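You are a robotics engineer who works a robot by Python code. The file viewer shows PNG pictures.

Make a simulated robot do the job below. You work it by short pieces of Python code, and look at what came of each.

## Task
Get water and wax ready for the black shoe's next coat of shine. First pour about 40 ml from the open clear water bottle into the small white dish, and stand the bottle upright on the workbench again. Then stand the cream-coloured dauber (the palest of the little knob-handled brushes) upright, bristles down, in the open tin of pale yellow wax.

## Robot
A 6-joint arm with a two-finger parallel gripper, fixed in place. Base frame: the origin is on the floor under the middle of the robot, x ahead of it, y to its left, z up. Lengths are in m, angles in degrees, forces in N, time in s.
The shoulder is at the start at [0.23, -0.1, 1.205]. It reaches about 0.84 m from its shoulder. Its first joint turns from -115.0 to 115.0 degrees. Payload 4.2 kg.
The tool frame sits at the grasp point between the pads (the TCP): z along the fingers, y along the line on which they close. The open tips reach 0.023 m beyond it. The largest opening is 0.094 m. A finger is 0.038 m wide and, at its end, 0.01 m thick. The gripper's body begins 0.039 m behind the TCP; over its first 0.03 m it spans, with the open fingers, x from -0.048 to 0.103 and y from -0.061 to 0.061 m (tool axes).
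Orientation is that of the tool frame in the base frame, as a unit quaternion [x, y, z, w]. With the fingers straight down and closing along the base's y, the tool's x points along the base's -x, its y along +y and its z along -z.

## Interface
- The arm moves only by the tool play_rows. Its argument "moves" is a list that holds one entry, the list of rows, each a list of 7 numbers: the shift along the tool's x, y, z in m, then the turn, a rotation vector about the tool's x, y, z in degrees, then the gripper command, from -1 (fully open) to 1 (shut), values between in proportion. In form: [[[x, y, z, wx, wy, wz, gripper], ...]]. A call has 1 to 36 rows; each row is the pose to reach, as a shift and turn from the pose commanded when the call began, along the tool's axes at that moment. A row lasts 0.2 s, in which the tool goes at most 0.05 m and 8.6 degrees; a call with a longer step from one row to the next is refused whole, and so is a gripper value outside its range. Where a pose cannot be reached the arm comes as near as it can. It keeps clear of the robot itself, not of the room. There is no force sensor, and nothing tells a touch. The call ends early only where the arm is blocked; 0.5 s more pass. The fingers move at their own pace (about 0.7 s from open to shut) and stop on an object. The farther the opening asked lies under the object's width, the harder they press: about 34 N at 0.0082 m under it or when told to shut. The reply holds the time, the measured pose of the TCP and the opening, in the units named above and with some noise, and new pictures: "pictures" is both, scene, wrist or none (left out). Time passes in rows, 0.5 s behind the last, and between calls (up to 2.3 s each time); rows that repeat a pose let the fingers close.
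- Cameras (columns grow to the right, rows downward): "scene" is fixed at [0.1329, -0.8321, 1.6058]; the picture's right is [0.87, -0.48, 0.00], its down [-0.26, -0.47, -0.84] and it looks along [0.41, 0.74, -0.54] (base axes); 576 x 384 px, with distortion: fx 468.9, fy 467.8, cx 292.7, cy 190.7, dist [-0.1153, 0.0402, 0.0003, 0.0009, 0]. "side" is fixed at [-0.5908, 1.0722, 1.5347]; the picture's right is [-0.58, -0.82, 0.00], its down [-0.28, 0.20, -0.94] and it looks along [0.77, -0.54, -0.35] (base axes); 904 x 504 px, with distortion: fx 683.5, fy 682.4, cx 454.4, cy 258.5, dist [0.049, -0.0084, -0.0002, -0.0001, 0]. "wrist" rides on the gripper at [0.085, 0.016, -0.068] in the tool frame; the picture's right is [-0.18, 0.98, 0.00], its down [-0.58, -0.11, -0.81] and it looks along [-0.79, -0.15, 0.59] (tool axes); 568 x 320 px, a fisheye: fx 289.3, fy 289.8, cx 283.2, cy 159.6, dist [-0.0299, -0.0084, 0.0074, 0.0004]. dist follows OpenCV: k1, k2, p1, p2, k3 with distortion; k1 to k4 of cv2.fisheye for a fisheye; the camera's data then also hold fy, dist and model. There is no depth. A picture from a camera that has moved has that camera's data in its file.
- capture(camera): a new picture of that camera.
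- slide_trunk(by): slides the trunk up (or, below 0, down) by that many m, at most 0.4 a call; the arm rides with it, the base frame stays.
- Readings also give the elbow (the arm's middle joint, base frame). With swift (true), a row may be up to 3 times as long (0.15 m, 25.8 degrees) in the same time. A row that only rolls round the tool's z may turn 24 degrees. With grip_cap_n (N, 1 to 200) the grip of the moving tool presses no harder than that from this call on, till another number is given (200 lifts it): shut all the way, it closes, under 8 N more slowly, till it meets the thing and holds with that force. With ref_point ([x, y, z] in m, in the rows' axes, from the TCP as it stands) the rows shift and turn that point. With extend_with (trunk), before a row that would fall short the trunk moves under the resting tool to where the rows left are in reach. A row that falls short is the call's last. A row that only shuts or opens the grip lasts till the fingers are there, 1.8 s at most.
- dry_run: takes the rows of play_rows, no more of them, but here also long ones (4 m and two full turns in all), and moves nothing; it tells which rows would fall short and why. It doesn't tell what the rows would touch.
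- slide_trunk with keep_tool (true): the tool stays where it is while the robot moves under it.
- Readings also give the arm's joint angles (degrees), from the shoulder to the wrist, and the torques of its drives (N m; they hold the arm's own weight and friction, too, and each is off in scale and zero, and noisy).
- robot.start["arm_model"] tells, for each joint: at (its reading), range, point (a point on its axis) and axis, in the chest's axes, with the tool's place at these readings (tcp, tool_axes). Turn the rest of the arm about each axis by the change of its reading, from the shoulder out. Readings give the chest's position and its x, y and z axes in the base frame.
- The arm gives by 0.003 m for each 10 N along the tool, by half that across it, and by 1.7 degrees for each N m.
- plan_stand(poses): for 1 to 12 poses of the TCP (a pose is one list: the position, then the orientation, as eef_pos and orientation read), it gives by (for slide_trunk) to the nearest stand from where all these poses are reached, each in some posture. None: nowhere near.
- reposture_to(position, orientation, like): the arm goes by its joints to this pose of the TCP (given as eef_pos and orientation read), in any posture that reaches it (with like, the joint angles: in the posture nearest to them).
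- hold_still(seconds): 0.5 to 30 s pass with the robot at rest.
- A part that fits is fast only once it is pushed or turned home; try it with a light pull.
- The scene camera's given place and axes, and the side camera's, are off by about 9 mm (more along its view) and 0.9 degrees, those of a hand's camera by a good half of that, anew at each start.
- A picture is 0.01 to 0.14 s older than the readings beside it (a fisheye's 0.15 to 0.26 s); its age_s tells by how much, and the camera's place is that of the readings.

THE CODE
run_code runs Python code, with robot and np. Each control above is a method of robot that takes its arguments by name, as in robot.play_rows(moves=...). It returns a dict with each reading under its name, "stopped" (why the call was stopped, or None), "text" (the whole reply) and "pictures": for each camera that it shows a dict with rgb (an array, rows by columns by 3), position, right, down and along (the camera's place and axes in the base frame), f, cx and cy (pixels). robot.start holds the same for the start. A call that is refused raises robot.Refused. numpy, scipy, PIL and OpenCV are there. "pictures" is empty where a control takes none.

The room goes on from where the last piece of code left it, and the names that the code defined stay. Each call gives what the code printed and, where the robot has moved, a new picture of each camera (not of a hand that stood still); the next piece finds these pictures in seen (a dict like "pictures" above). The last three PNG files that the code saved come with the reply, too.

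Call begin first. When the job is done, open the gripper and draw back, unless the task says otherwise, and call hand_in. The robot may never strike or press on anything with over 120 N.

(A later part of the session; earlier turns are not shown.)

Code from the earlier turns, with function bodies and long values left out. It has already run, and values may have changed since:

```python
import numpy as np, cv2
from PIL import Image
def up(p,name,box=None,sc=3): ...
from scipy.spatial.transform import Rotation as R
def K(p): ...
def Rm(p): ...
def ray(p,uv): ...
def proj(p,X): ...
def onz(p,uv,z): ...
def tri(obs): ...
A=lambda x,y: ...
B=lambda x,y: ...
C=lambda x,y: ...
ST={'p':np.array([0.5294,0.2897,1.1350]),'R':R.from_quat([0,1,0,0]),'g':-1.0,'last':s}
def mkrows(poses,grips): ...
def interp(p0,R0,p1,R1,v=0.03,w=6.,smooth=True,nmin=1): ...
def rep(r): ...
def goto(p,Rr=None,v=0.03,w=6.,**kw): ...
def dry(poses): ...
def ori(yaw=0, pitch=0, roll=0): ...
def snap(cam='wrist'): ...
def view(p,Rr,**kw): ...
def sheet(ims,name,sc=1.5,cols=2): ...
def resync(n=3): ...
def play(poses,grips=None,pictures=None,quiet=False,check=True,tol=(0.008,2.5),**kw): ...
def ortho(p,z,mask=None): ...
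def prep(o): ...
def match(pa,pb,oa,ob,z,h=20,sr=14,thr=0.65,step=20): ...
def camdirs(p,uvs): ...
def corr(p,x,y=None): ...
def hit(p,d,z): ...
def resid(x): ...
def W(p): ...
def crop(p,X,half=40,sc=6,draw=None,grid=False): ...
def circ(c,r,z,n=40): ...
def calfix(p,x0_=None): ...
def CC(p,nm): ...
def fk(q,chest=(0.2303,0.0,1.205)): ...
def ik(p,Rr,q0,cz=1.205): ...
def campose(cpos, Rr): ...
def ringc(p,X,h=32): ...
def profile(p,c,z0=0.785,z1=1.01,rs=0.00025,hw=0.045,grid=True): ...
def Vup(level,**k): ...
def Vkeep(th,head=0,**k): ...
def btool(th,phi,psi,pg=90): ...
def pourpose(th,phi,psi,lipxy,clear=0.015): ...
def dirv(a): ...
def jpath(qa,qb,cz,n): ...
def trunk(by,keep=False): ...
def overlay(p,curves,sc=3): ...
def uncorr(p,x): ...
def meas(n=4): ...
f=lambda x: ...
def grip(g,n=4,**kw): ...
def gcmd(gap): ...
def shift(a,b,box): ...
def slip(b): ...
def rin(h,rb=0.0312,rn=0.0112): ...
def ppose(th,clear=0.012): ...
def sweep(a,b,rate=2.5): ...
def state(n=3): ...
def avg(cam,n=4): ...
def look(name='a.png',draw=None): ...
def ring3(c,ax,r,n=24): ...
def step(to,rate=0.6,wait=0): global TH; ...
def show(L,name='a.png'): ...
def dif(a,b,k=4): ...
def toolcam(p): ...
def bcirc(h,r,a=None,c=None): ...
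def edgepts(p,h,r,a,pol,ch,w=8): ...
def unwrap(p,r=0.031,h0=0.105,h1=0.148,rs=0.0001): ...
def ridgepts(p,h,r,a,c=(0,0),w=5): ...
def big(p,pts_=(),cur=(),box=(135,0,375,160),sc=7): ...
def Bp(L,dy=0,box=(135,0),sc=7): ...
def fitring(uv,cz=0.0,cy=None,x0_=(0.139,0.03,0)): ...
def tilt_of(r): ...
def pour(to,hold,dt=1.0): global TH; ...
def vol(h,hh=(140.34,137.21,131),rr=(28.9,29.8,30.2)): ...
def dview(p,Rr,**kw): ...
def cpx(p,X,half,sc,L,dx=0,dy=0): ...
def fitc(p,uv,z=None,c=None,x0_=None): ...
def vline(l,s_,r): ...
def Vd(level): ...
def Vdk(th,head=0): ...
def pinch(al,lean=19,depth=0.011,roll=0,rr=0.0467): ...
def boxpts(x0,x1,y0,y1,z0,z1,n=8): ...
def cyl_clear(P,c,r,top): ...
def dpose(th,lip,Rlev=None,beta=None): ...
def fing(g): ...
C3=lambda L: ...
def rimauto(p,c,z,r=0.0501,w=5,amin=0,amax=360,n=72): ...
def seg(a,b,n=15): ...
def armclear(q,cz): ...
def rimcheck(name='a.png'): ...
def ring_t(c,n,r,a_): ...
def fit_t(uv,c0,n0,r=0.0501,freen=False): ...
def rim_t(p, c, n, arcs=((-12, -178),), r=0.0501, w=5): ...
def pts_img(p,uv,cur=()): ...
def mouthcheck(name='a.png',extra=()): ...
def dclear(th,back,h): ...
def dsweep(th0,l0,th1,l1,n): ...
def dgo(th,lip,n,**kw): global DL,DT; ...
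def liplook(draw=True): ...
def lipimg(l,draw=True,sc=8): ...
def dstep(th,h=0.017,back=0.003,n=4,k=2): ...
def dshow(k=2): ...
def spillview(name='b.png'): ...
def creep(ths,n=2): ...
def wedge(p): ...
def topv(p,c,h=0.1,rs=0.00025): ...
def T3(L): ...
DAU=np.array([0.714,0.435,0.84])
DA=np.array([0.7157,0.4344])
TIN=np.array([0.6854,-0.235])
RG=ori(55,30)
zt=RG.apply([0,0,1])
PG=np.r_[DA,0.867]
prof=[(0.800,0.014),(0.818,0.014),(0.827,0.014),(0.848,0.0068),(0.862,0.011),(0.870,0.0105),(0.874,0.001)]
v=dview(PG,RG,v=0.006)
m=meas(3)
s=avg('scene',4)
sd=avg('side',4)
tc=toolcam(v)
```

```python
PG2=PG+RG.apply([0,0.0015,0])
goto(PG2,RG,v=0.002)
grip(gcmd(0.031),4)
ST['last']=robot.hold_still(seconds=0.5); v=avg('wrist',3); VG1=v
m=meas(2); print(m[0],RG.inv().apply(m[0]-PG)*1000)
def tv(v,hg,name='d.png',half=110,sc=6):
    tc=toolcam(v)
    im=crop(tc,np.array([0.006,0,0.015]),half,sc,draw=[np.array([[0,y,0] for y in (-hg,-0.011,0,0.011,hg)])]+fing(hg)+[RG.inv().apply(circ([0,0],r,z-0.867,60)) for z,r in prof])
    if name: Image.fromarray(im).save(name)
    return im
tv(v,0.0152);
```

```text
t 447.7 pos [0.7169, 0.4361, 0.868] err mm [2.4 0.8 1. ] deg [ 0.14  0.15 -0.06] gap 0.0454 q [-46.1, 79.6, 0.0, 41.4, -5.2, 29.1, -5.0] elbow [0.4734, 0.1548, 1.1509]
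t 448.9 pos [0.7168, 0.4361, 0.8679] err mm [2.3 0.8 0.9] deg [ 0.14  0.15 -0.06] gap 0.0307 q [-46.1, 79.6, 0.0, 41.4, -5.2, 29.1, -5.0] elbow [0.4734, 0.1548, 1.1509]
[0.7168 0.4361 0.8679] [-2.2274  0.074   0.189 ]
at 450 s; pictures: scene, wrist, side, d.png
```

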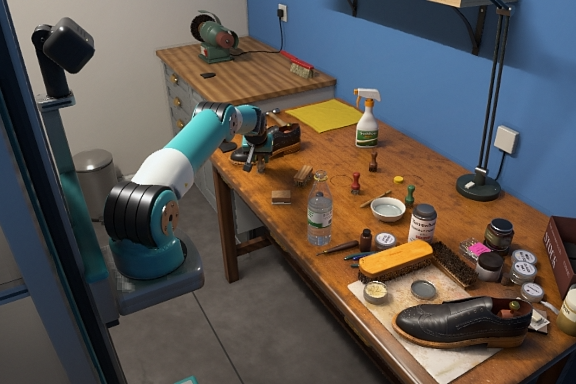

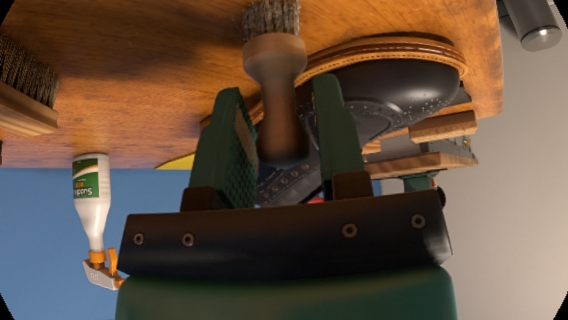

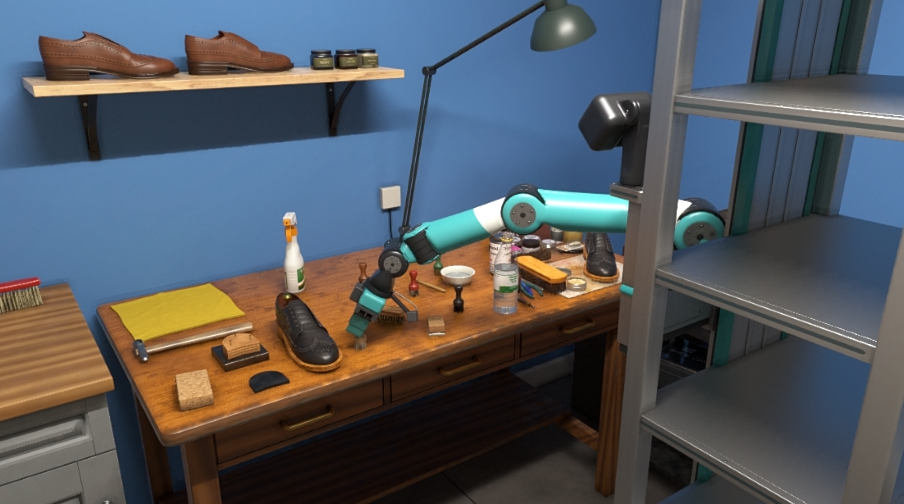

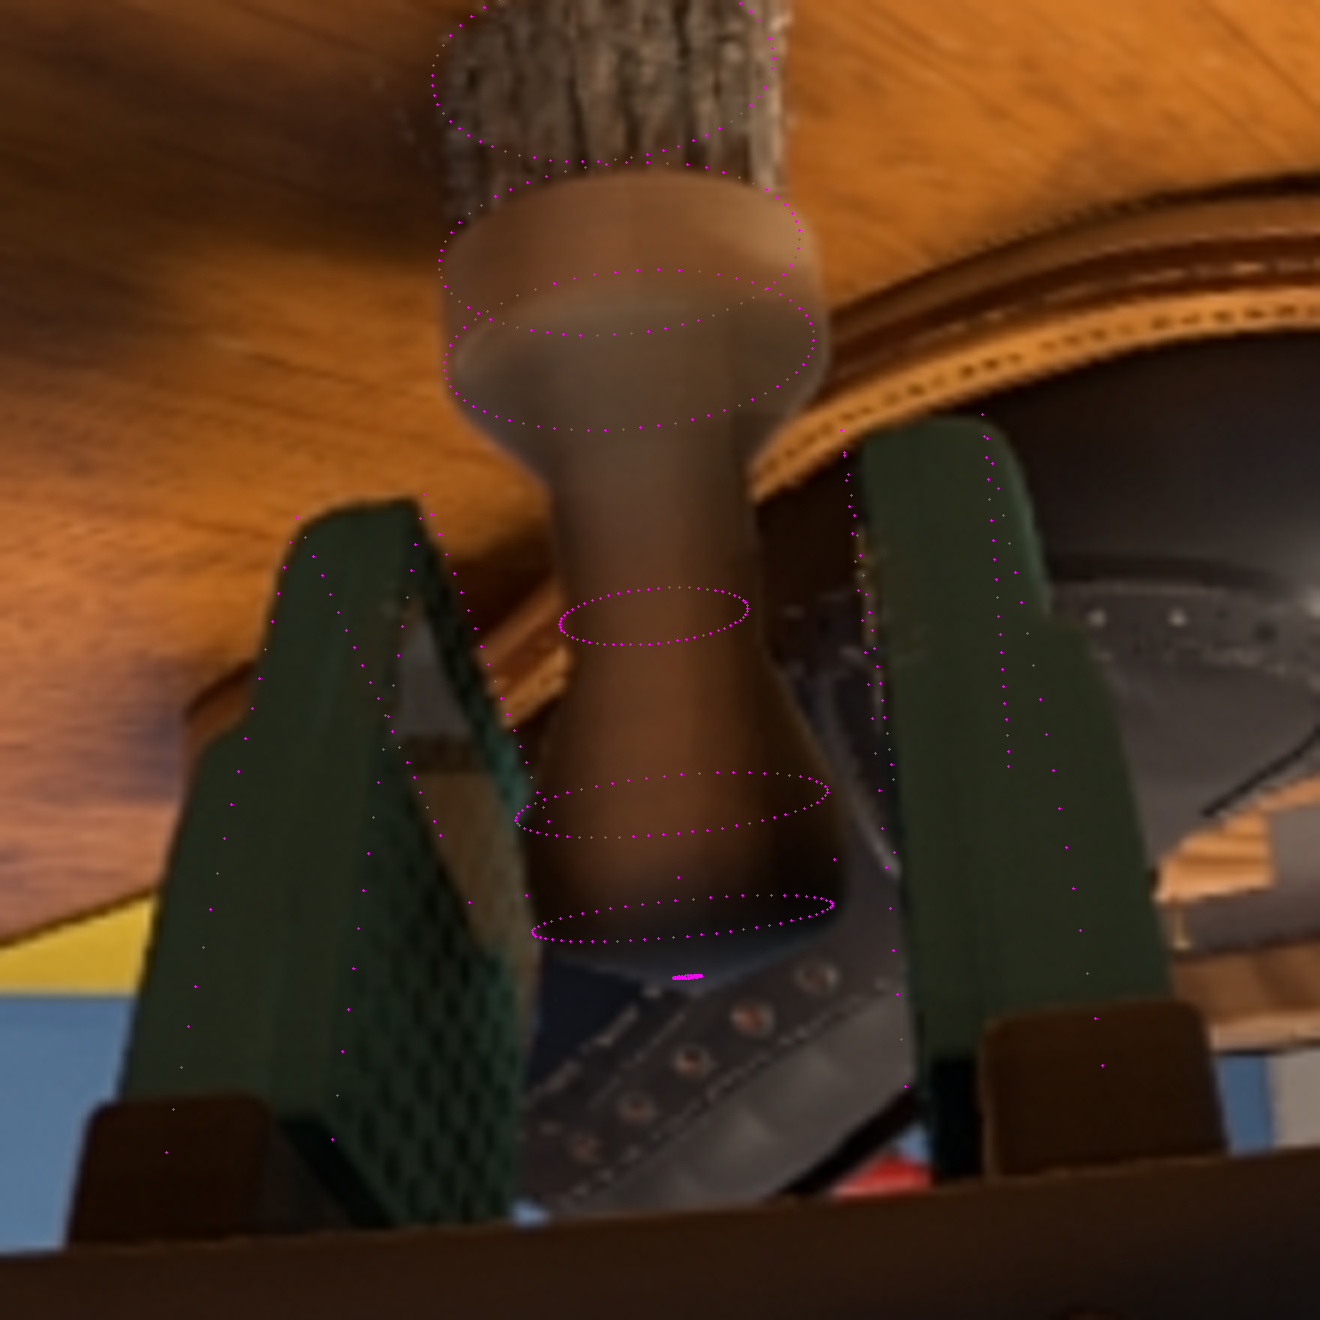

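```python
r=grip(1,8,grip_cap_n=6)
r=grip(1,4,grip_cap_n=12)
ST['last']=robot.hold_still(seconds=0.5); v=avg('wrist',3); VG2=v
MG=meas(3); print(MG[0],MG[2].round(2),ST['last']['text'][:400])
tv(v,0.0105);
```

```text
t 452.8 pos [0.7169, 0.4362, 0.8679] err mm [2.4 0.9 0.9] deg [ 0.14  0.15 -0.06] gap 0.0221 q [-46.1, 79.7, 0.0, 41.3, -5.3, 29.2, -5.0] elbow [0.4734, 0.1548, 1.1509]
t 453.7 pos [0.7169, 0.4362, 0.8679] err mm [2.4 0.9 0.9] deg [ 0.14  0.15 -0.06] gap 0.0221 q [-46.1, 79.7, 0.0, 41.3, -5.2, 29.2, -5.0] elbow [0.4734, 0.1548, 1.1509]
[0.717  0.4362 0.8679] [ -1.26 -23.11   1.64 -10.32  -0.03  -0.44  -0.02] clock: 455.8
eef_pos: [0.717, 0.4362, 0.8679]
orientation: [-0.445, 0.857, 0.121, 0.229]
finger_gap: 0.0221
joint angles: [-46.1, 79.7, 0.0, 41.3, -5.2, 29.2, -5.0]
joint torques: [-1.26, -23.0, 1.67, -10.36, -0.02, -0.46, -0.04]
elbow: [0.4734, 0.1548, 1.1509]
trunk travel left (down, up): [-0.715, 0.275]
chest position: [0.231, -0.001, 1.1213]
chest axes: [[1.0, 0.0, 0.0], [0.0, 1.0, 0.0], [0.0,
at 456 s; pictures: scene, wrist, side, d.png
```

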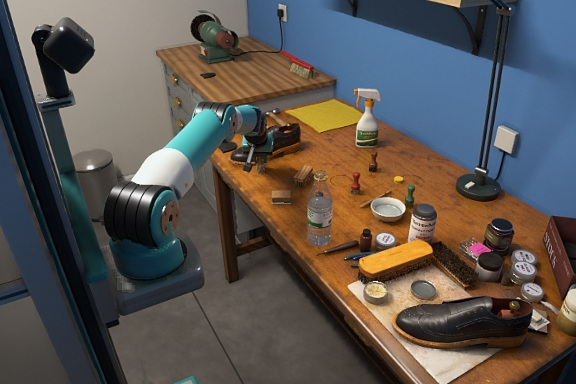

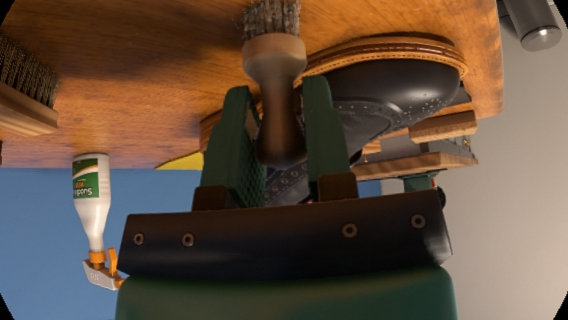

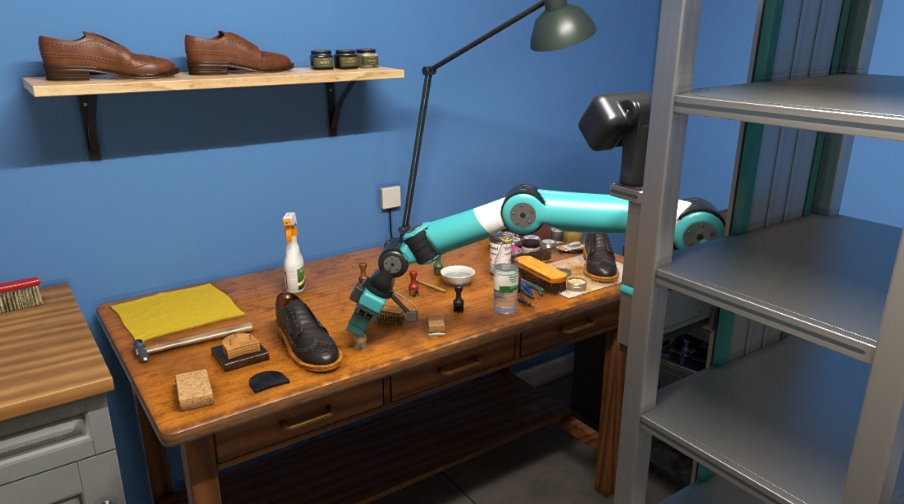

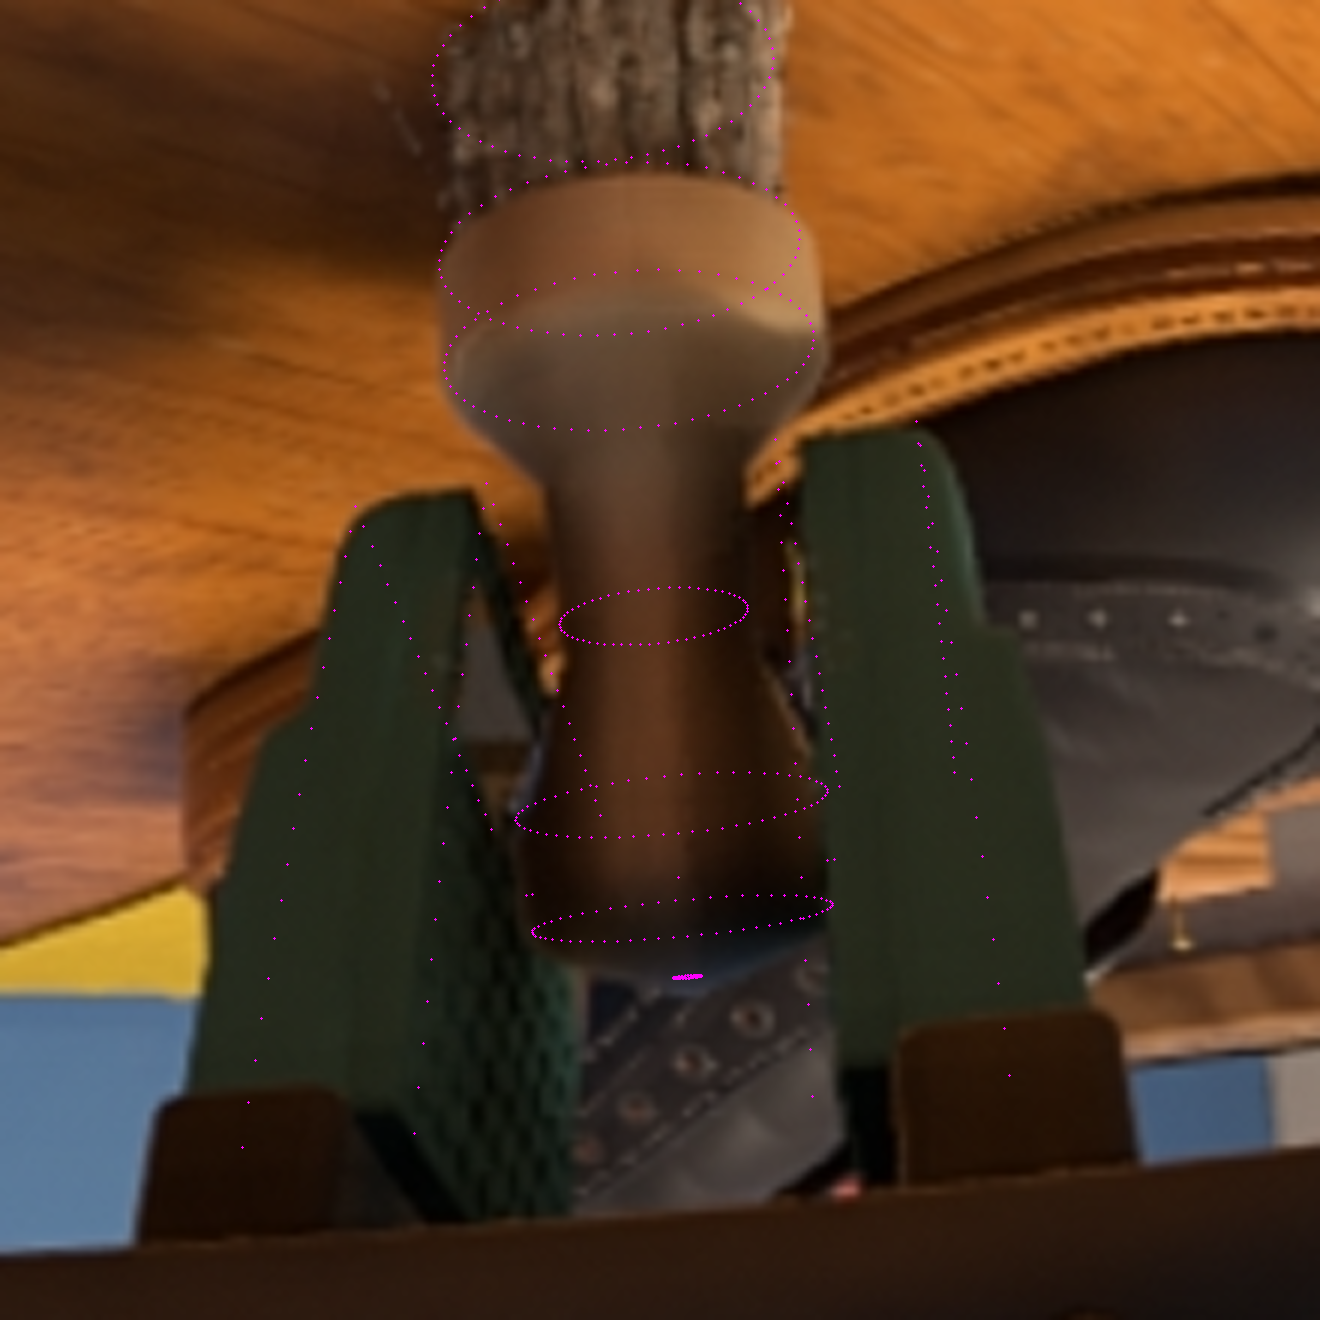

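```python
goto(ST['p']+[0,0,0.02],RG,v=0.004)
v=dview(ST['p']+[0,0,0.05],RG,v=0.012); VG3=v
a=tv(VG2,0.011,None,110,4); b=tv(VG3,0.011,None,110,4)
sheet([a,b],'d.png',1,2)
X=ST['p']-[0,0,0.03]
s=avg('scene',4); sd=avg('side',4)
sheet([crop(s,X,40,10),crop(sd,X,40,10)],'s.png',1,2)
```

```text
t 457.8 pos [0.7147, 0.4349, 0.8868] err mm [ 0.2 -0.4 -0.2] deg [ 0.14  0.15 -0.06] gap 0.0221 q [-46.1, 76.7, 0.0, 43.8, -5.3, 29.6, -4.9] elbow [0.4697, 0.15, 1.1668]
t 459.7 pos [0.7153, 0.4353, 0.9382] err mm [0.8 0.  1.2] deg [ 0.14  0.15 -0.06] gap 0.0221 q [-46.1, 71.0, 0.0, 46.3, -5.5, 32.8, -4.6] elbow [0.4681, 0.148, 1.1985]
at 460 s; pictures: scene, wrist, side, d.png, s.png
```

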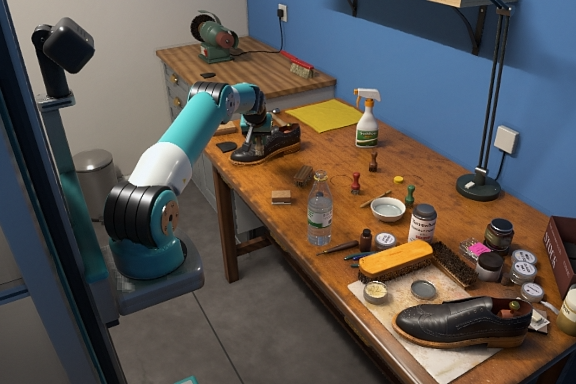

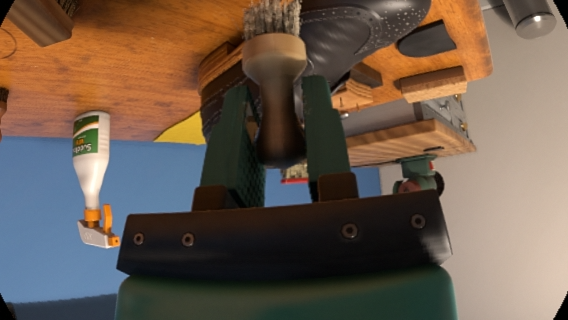

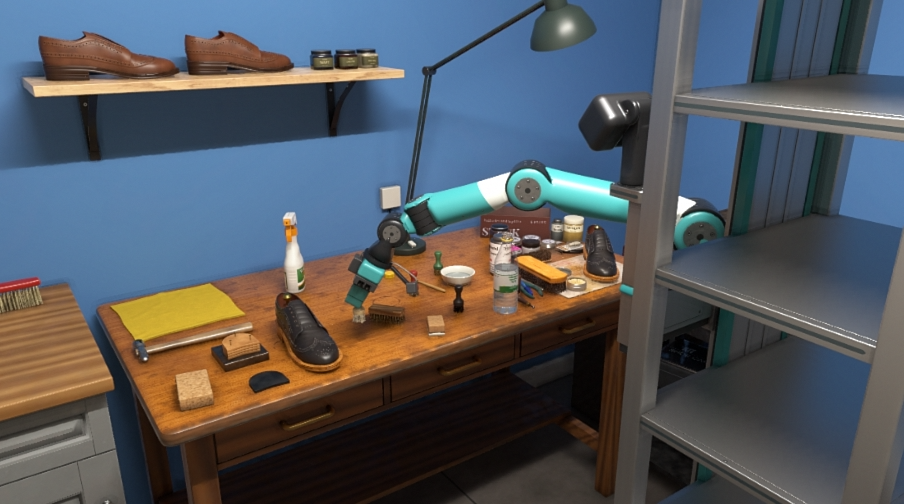

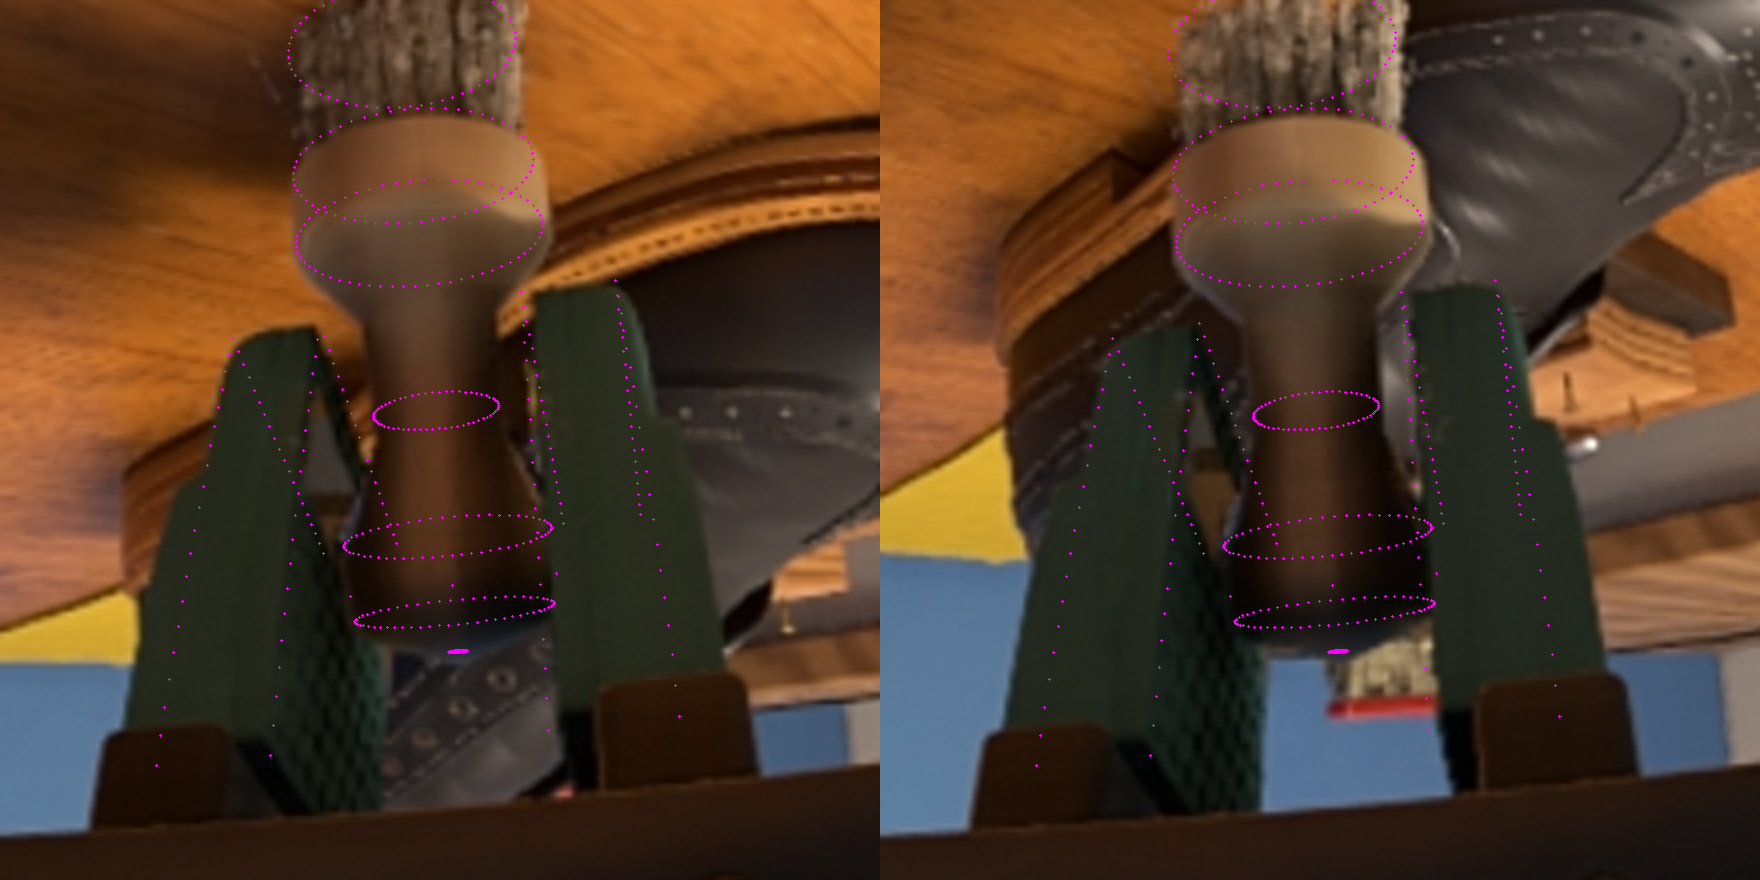

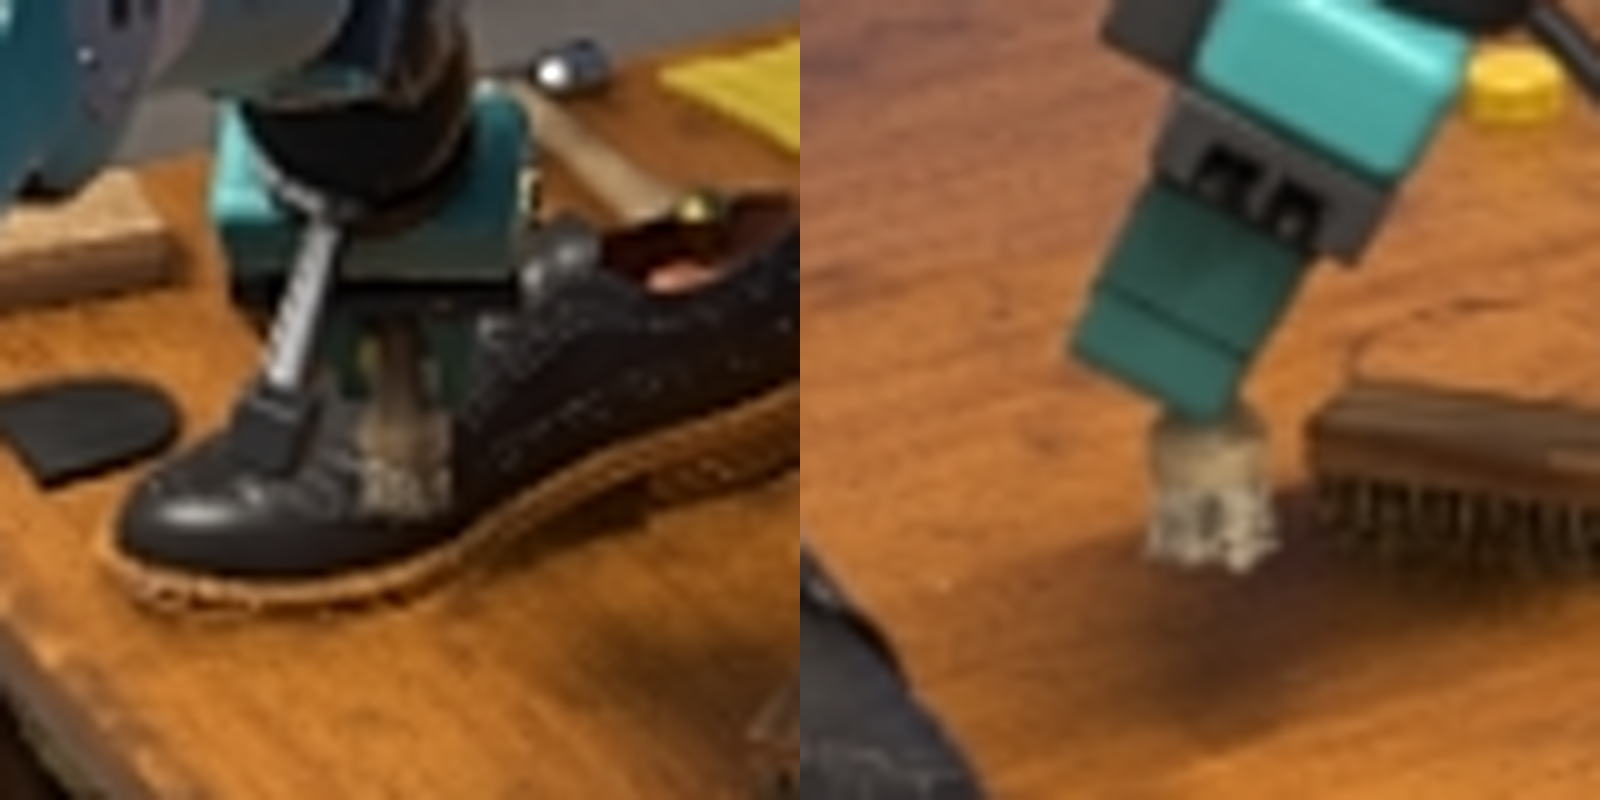

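```python
goto([0.68,0.39,1.04],ori(50,30),v=0.02)
trunk(0.085)
# arc about the shoulder, high above the bottle
S=np.array([0.231,-0.101]); p0=ST['p'].copy(); a0=np.degrees(np.arctan2(p0[1]-S[1],p0[0]-S[0])); r0=np.linalg.norm(p0[:2]-S)
a1,r1=-15.,0.47
poses=[]
N=30
for t in np.linspace(0,1,N+1)[1:]:
    u=t*t*(3-2*t); a=a0+(a1-a0)*u; rr=r0+(r1-r0)*min(1,u*1.3)
    poses.append((np.r_[S+rr*np.array([np.cos(np.radians(a)),np.sin(np.radians(a))]),p0[2]],ori(50+(-10-50)*u,30)))
q=np.array(ST['last']['joint angles'])
for p,Rr in poses[::4]+[poses[-1]]:
    q,e=ik(p,Rr,q,1.205); print(p.round(3),q.round(0),round(e,4))
print(dry(poses))
```

```text
t 462.4 pos [0.6807, 0.3899, 1.0415] err mm [ 0.7 -0.1  1.5] deg [0.29 0.07 0.06] gap 0.0221 q [-46.7, 49.9, 0.0, 70.3, -2.0, 29.7, -1.7] elbow [0.4283, 0.1149, 1.3205]
t 464.0 pos [0.681, 0.3918, 1.1264] err mm [1.  1.8 1.4] deg [0.15 0.12 0.05] gap 0.0221 q [-46.7, 49.9, 0.0, 70.1, -2.0, 29.9, -1.7] elbow [0.4299, 0.112, 1.4037]
None [0.2302, 0.0013, 1.2056] [-0.8, 0.19]
[0.681 0.388 1.125] [-47.  50.   0.  71.  -2.  30.  -2.] 0.0
[0.704 0.339 1.125] [-42.  47.   0.  77.  -2.  27.  -2.] 0.0
[0.737 0.241 1.125] [-33.  41.   0.  88.  -2.  21.  -3.] 0.0
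[0.752 0.115 1.125] [-21.  35.   0. 100.  -2.  15.  -3.] 0.0
[ 0.736 -0.011  1.125] [ -9.  29.   0. 112.  -3.  10.  -4.] 0.0
[ 0.701 -0.113  1.125] [  3.  24.   0. 121.  -3.   5.  -5.] 0.0
[ 0.693 -0.186  1.125] [ 12.  24.   0. 121.  -3.   5.  -5.] 0.0
[ 0.685 -0.221  1.125] [ 17.  24.   0. 121.  -3.   5.  -6.] 0.0
[ 0.685 -0.223  1.125] [ 17.  24.   0. 121.  -3.   5.  -6.] 0.0
every row is in reach
at 464 s; pictures: scene, wrist, side
```

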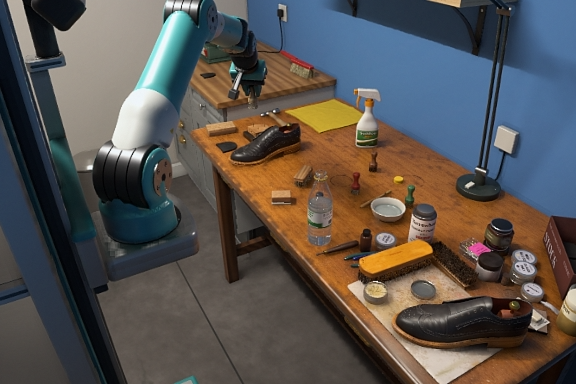

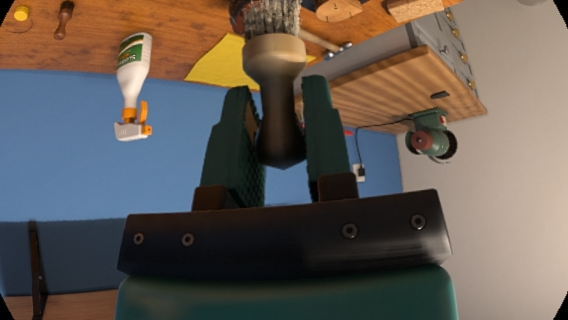

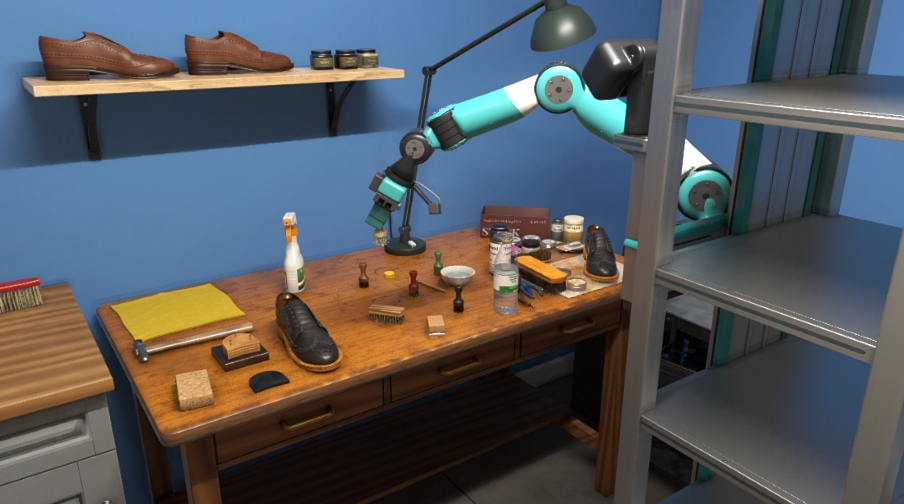

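```python
play(poses)
RP=ori(-10,30)
v=dview([0.665,-0.232,0.96],RP,v=0.02); VT0=v
s=avg('scene',4); sd=avg('side',4)
X=np.r_[TIN,0.86]
sheet([crop(s,X,55,8,draw=[circ(TIN,0.0275,0.827,40)]),crop(sd,X,55,8,draw=[circ(TIN,0.0275,0.827,40)])],'s.png',1,2)
```

```text
t 470.1 pos [0.6872, -0.2218, 1.1274] err mm [2.2 0.8 2.4] deg [0.18 0.43 0.17] gap 0.0221 q [16.8, 23.8, 0.0, 120.4, -3.5, 6.4, -5.7] elbow [0.3962, -0.151, 1.5102]
t 473.2 pos [0.6671, -0.2316, 0.9614] err mm [2.1 0.4 1.4] deg [0.18 0.43 0.17] gap 0.0221 q [19.6, 47.4, 0.0, 123.3, -5.1, -19.9, -10.3] elbow [0.4951, -0.1956, 1.4154]
at 474 s; pictures: scene, wrist, side, s.png
```

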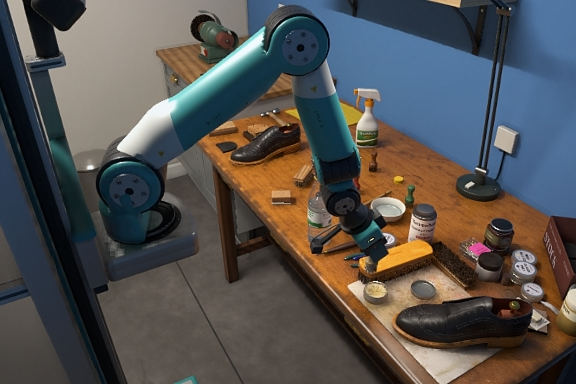

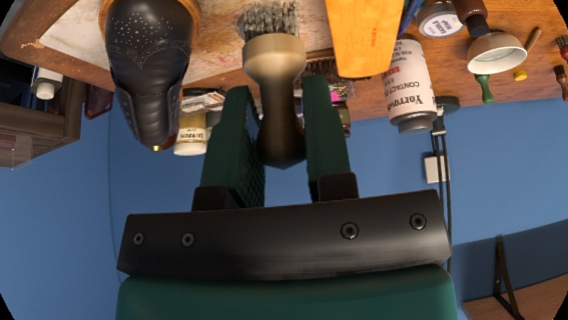

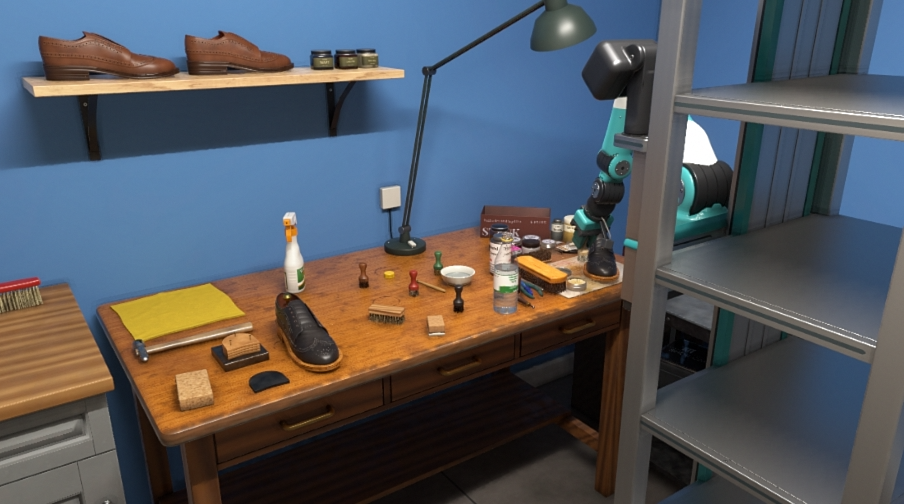

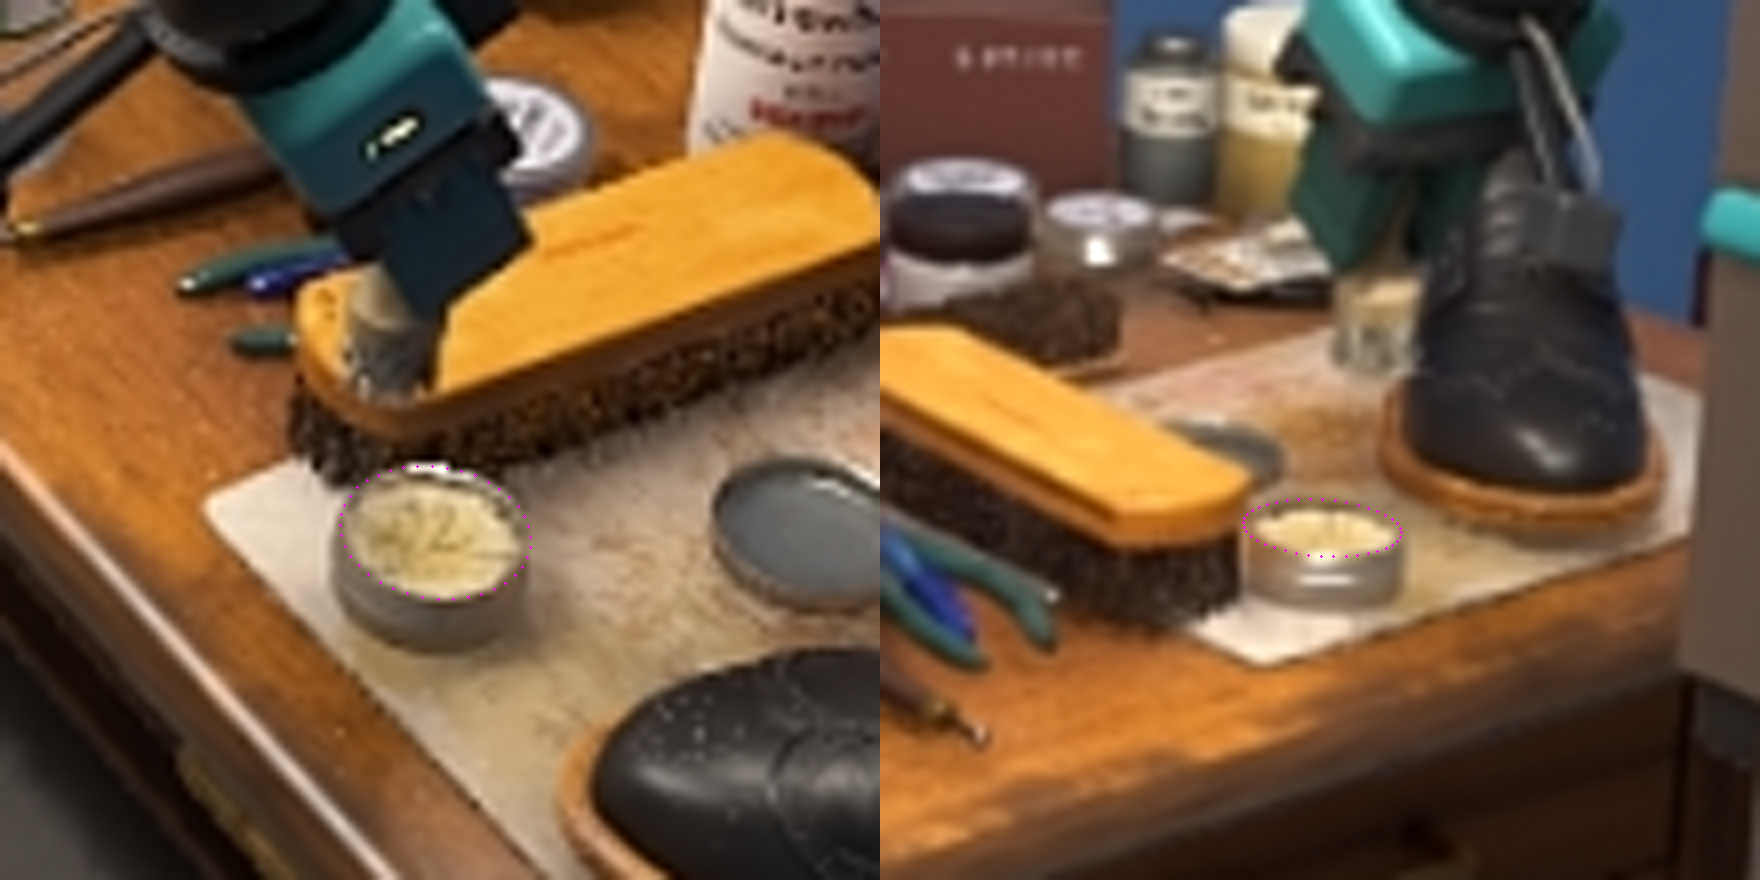

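```python
OFF=R.from_quat(robot.hold_still(seconds=0.5)['orientation'])  # unused
# dauber axis relative to the TCP, in the tool frame (from the grasp)
DT=MG[1].inv().apply(np.r_[DA,0.800]-MG[0]); print('bristle tip in tool',DT, RP.apply(DT))
off=RP.apply(DT); off[:2]*=0.5
PT=np.r_[TIN,0.821]-off; print(PT)
goto(PT+[0,0,0.05],RP,v=0.012)
v=dview(PT+[0,0,0.02],RP,v=0.008); VT1=v
m=meas(3); print(m[0],m[2].round(2))
def dm(mp): return [circ((mp+RP.apply(DT))[:2],r,z-0.8+(mp+RP.apply(DT))[2],30) for z,r in prof]
Image.fromarray(overlay(v,[circ(TIN,0.0275,0.827,120),circ(TIN,0.0265,0.821,60)]+dm(m[0]),3)).save('d.png')
s=avg('scene',4); sd=avg('side',4)
X=np.r_[TIN,0.85]
sheet([crop(s,X,40,11,draw=[circ(TIN,0.0275,0.827,40)]+dm(m[0])),crop(sd,X,40,11,draw=[circ(TIN,0.0275,0.827,40)]+dm(m[0]))],'s.png',1,2)
```

```text
bristle tip in tool [ 0.0359 -0.0002  0.0577] [-0.0023  0.0002 -0.0679]
[ 0.6865 -0.2351  0.8889]
t 475.3 pos [0.6882, -0.2345, 0.9406] err mm [1.7 0.6 1.7] deg [0.07 0.44 0.14] gap 0.0221 q [18.7, 52.0, 0.0, 117.4, -4.6, -18.7, -9.3] elbow [0.5127, -0.1944, 1.3939]
t 476.8 pos [0.6885, -0.2346, 0.9089] err mm [2.  0.5 0. ] deg [-0.08  0.34  0.23] gap 0.0221 q [18.8, 56.8, 0.0, 115.4, -4.7, -21.5, -9.6] elbow [0.5271, -0.2003, 1.3672]
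[ 0.6883 -0.2345  0.9091] [ -1.4  -16.83   1.67  -3.76  -0.17  -0.47  -0.02]
at 479 s; pictures: scene, wrist, side, d.png, s.png
```

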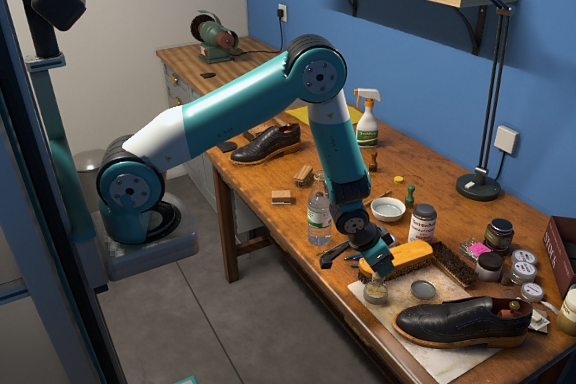

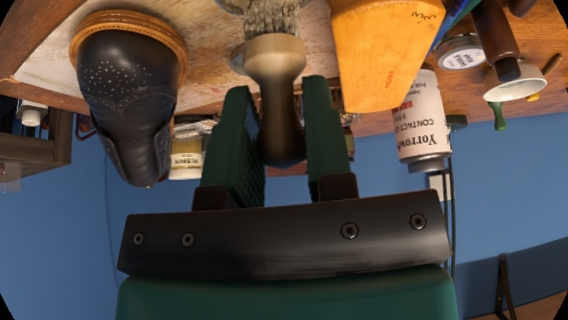

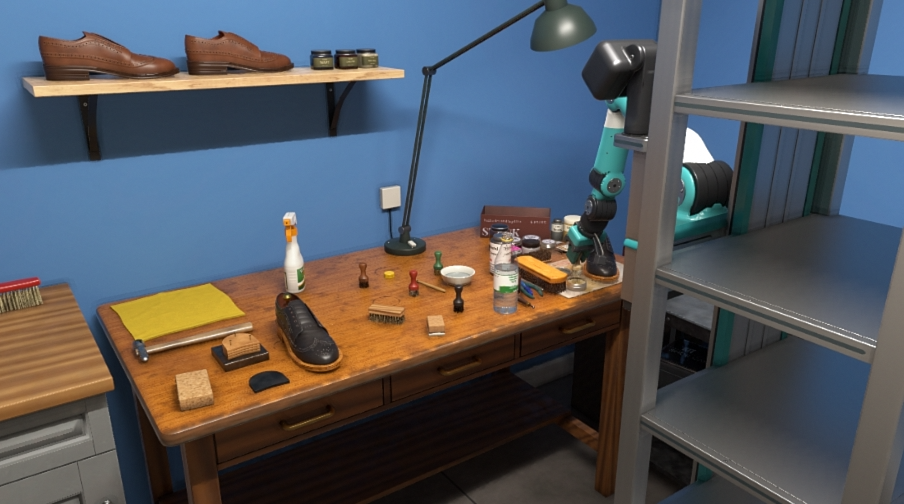

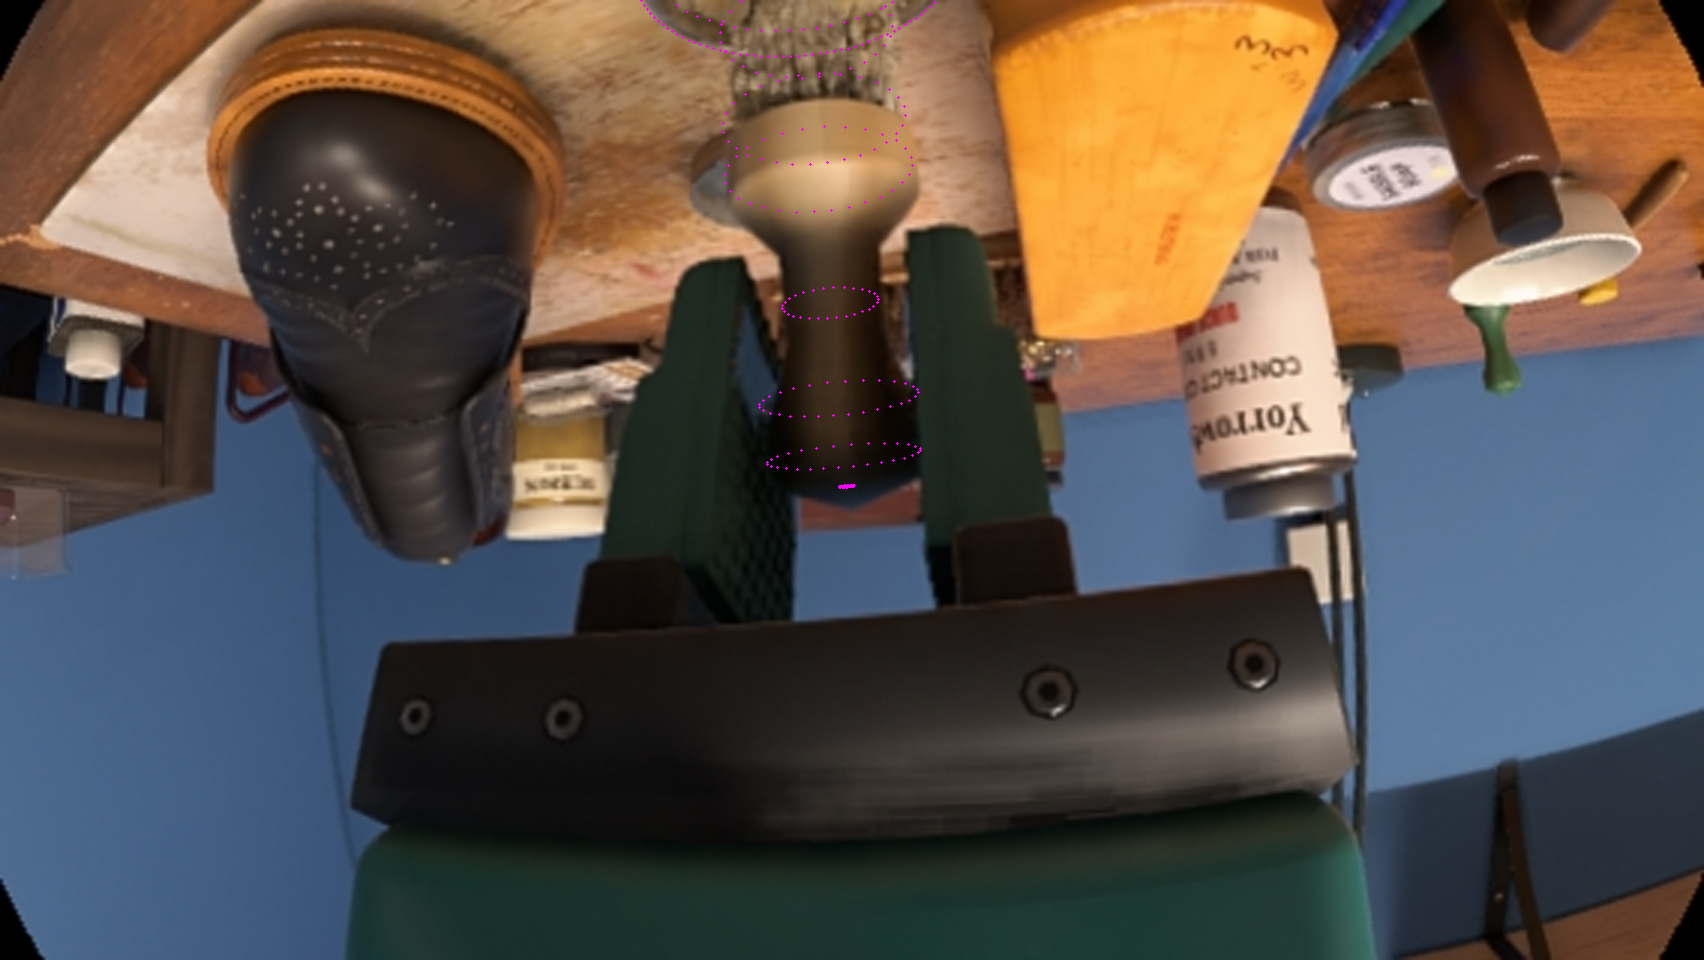

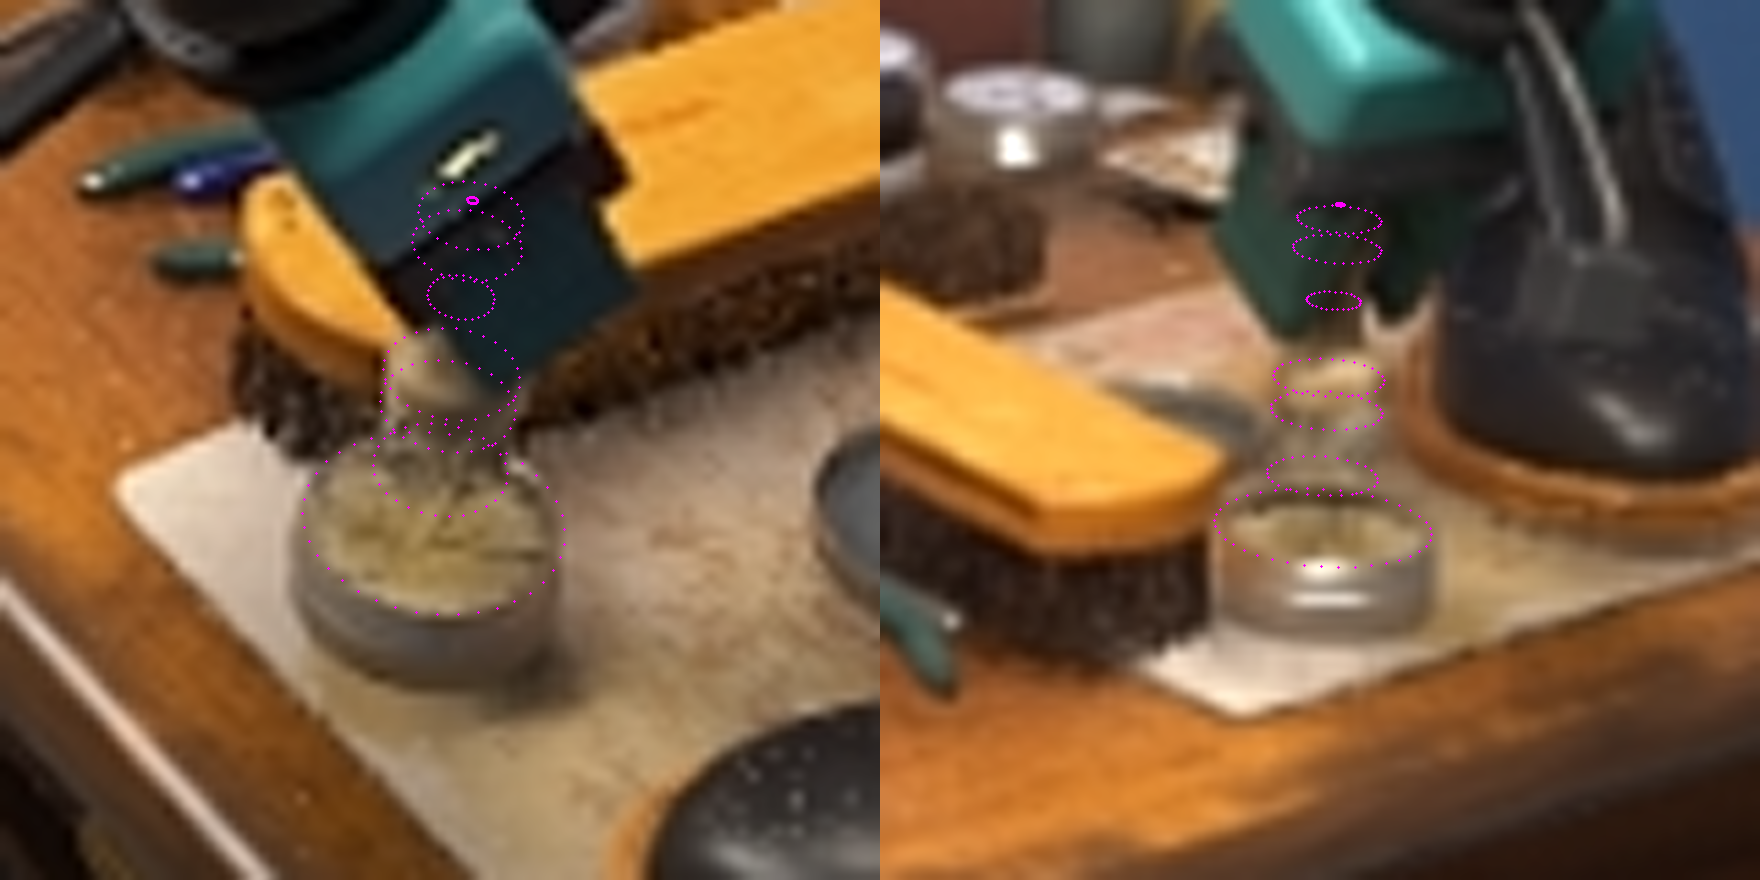

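```python
PT2=PT+[-0.0007,0,0]
goto(PT2+[0,0,0.007],RP,v=0.003,quiet=True)
base=None
for dz in (0.005,0.0035,0.002,0.001,0.0,-0.001,-0.002,-0.003):
    goto(PT2+[0,0,dz],RP,v=0.001,quiet=True)
    m=meas(2)
    if base is None: base=m[2].copy()
    d=m[2]-base
    print(dz,m[0].round(4),d.round(2),ST['last']['finger_gap'])
    if abs(d[5])>0.08 and abs(d[1])>0.5: break
v=avg('wrist',3); VT2=v
a=tv(VT1,0.011,None,110,4); b=tv(VT2,0.011,None,110,4)
sheet([a,b],'d.png',1,2)
s=avg('scene',4); sd=avg('side',4)
sheet([crop(s,X,40,11),crop(sd,X,40,11)],'s.png',1,2)
```

```text
0.005 [ 0.6858 -0.2342  0.896 ] [0. 0. 0. 0. 0. 0. 0.] 0.0221
0.0035 [ 0.6865 -0.2344  0.8942] [-0.03  0.13  0.03  0.   -0.01  0.   -0.  ] 0.0221
0.002 [ 0.6871 -0.235   0.8926] [-0.08  0.07  0.04  0.07 -0.02  0.01 -0.01] 0.0221
0.001 [ 0.6884 -0.2344  0.892 ] [-0.07  0.12 -0.02  0.06 -0.04 -0.01 -0.03] 0.0221
0.0 [ 0.6868 -0.2334  0.8904] [-0.09  0.07 -0.14  0.15 -0.01 -0.01 -0.01] 0.0221
-0.001 [ 0.6869 -0.2344  0.8895] [-0.04 -0.16 -0.17  0.1  -0.03  0.   -0.02] 0.0221
-0.002 [ 0.6868 -0.2345  0.8892] [-0.09  1.12 -0.17  0.54  0.09  0.21 -0.02] 0.0221
at 492 s; pictures: scene, wrist, side, d.png, s.png
```

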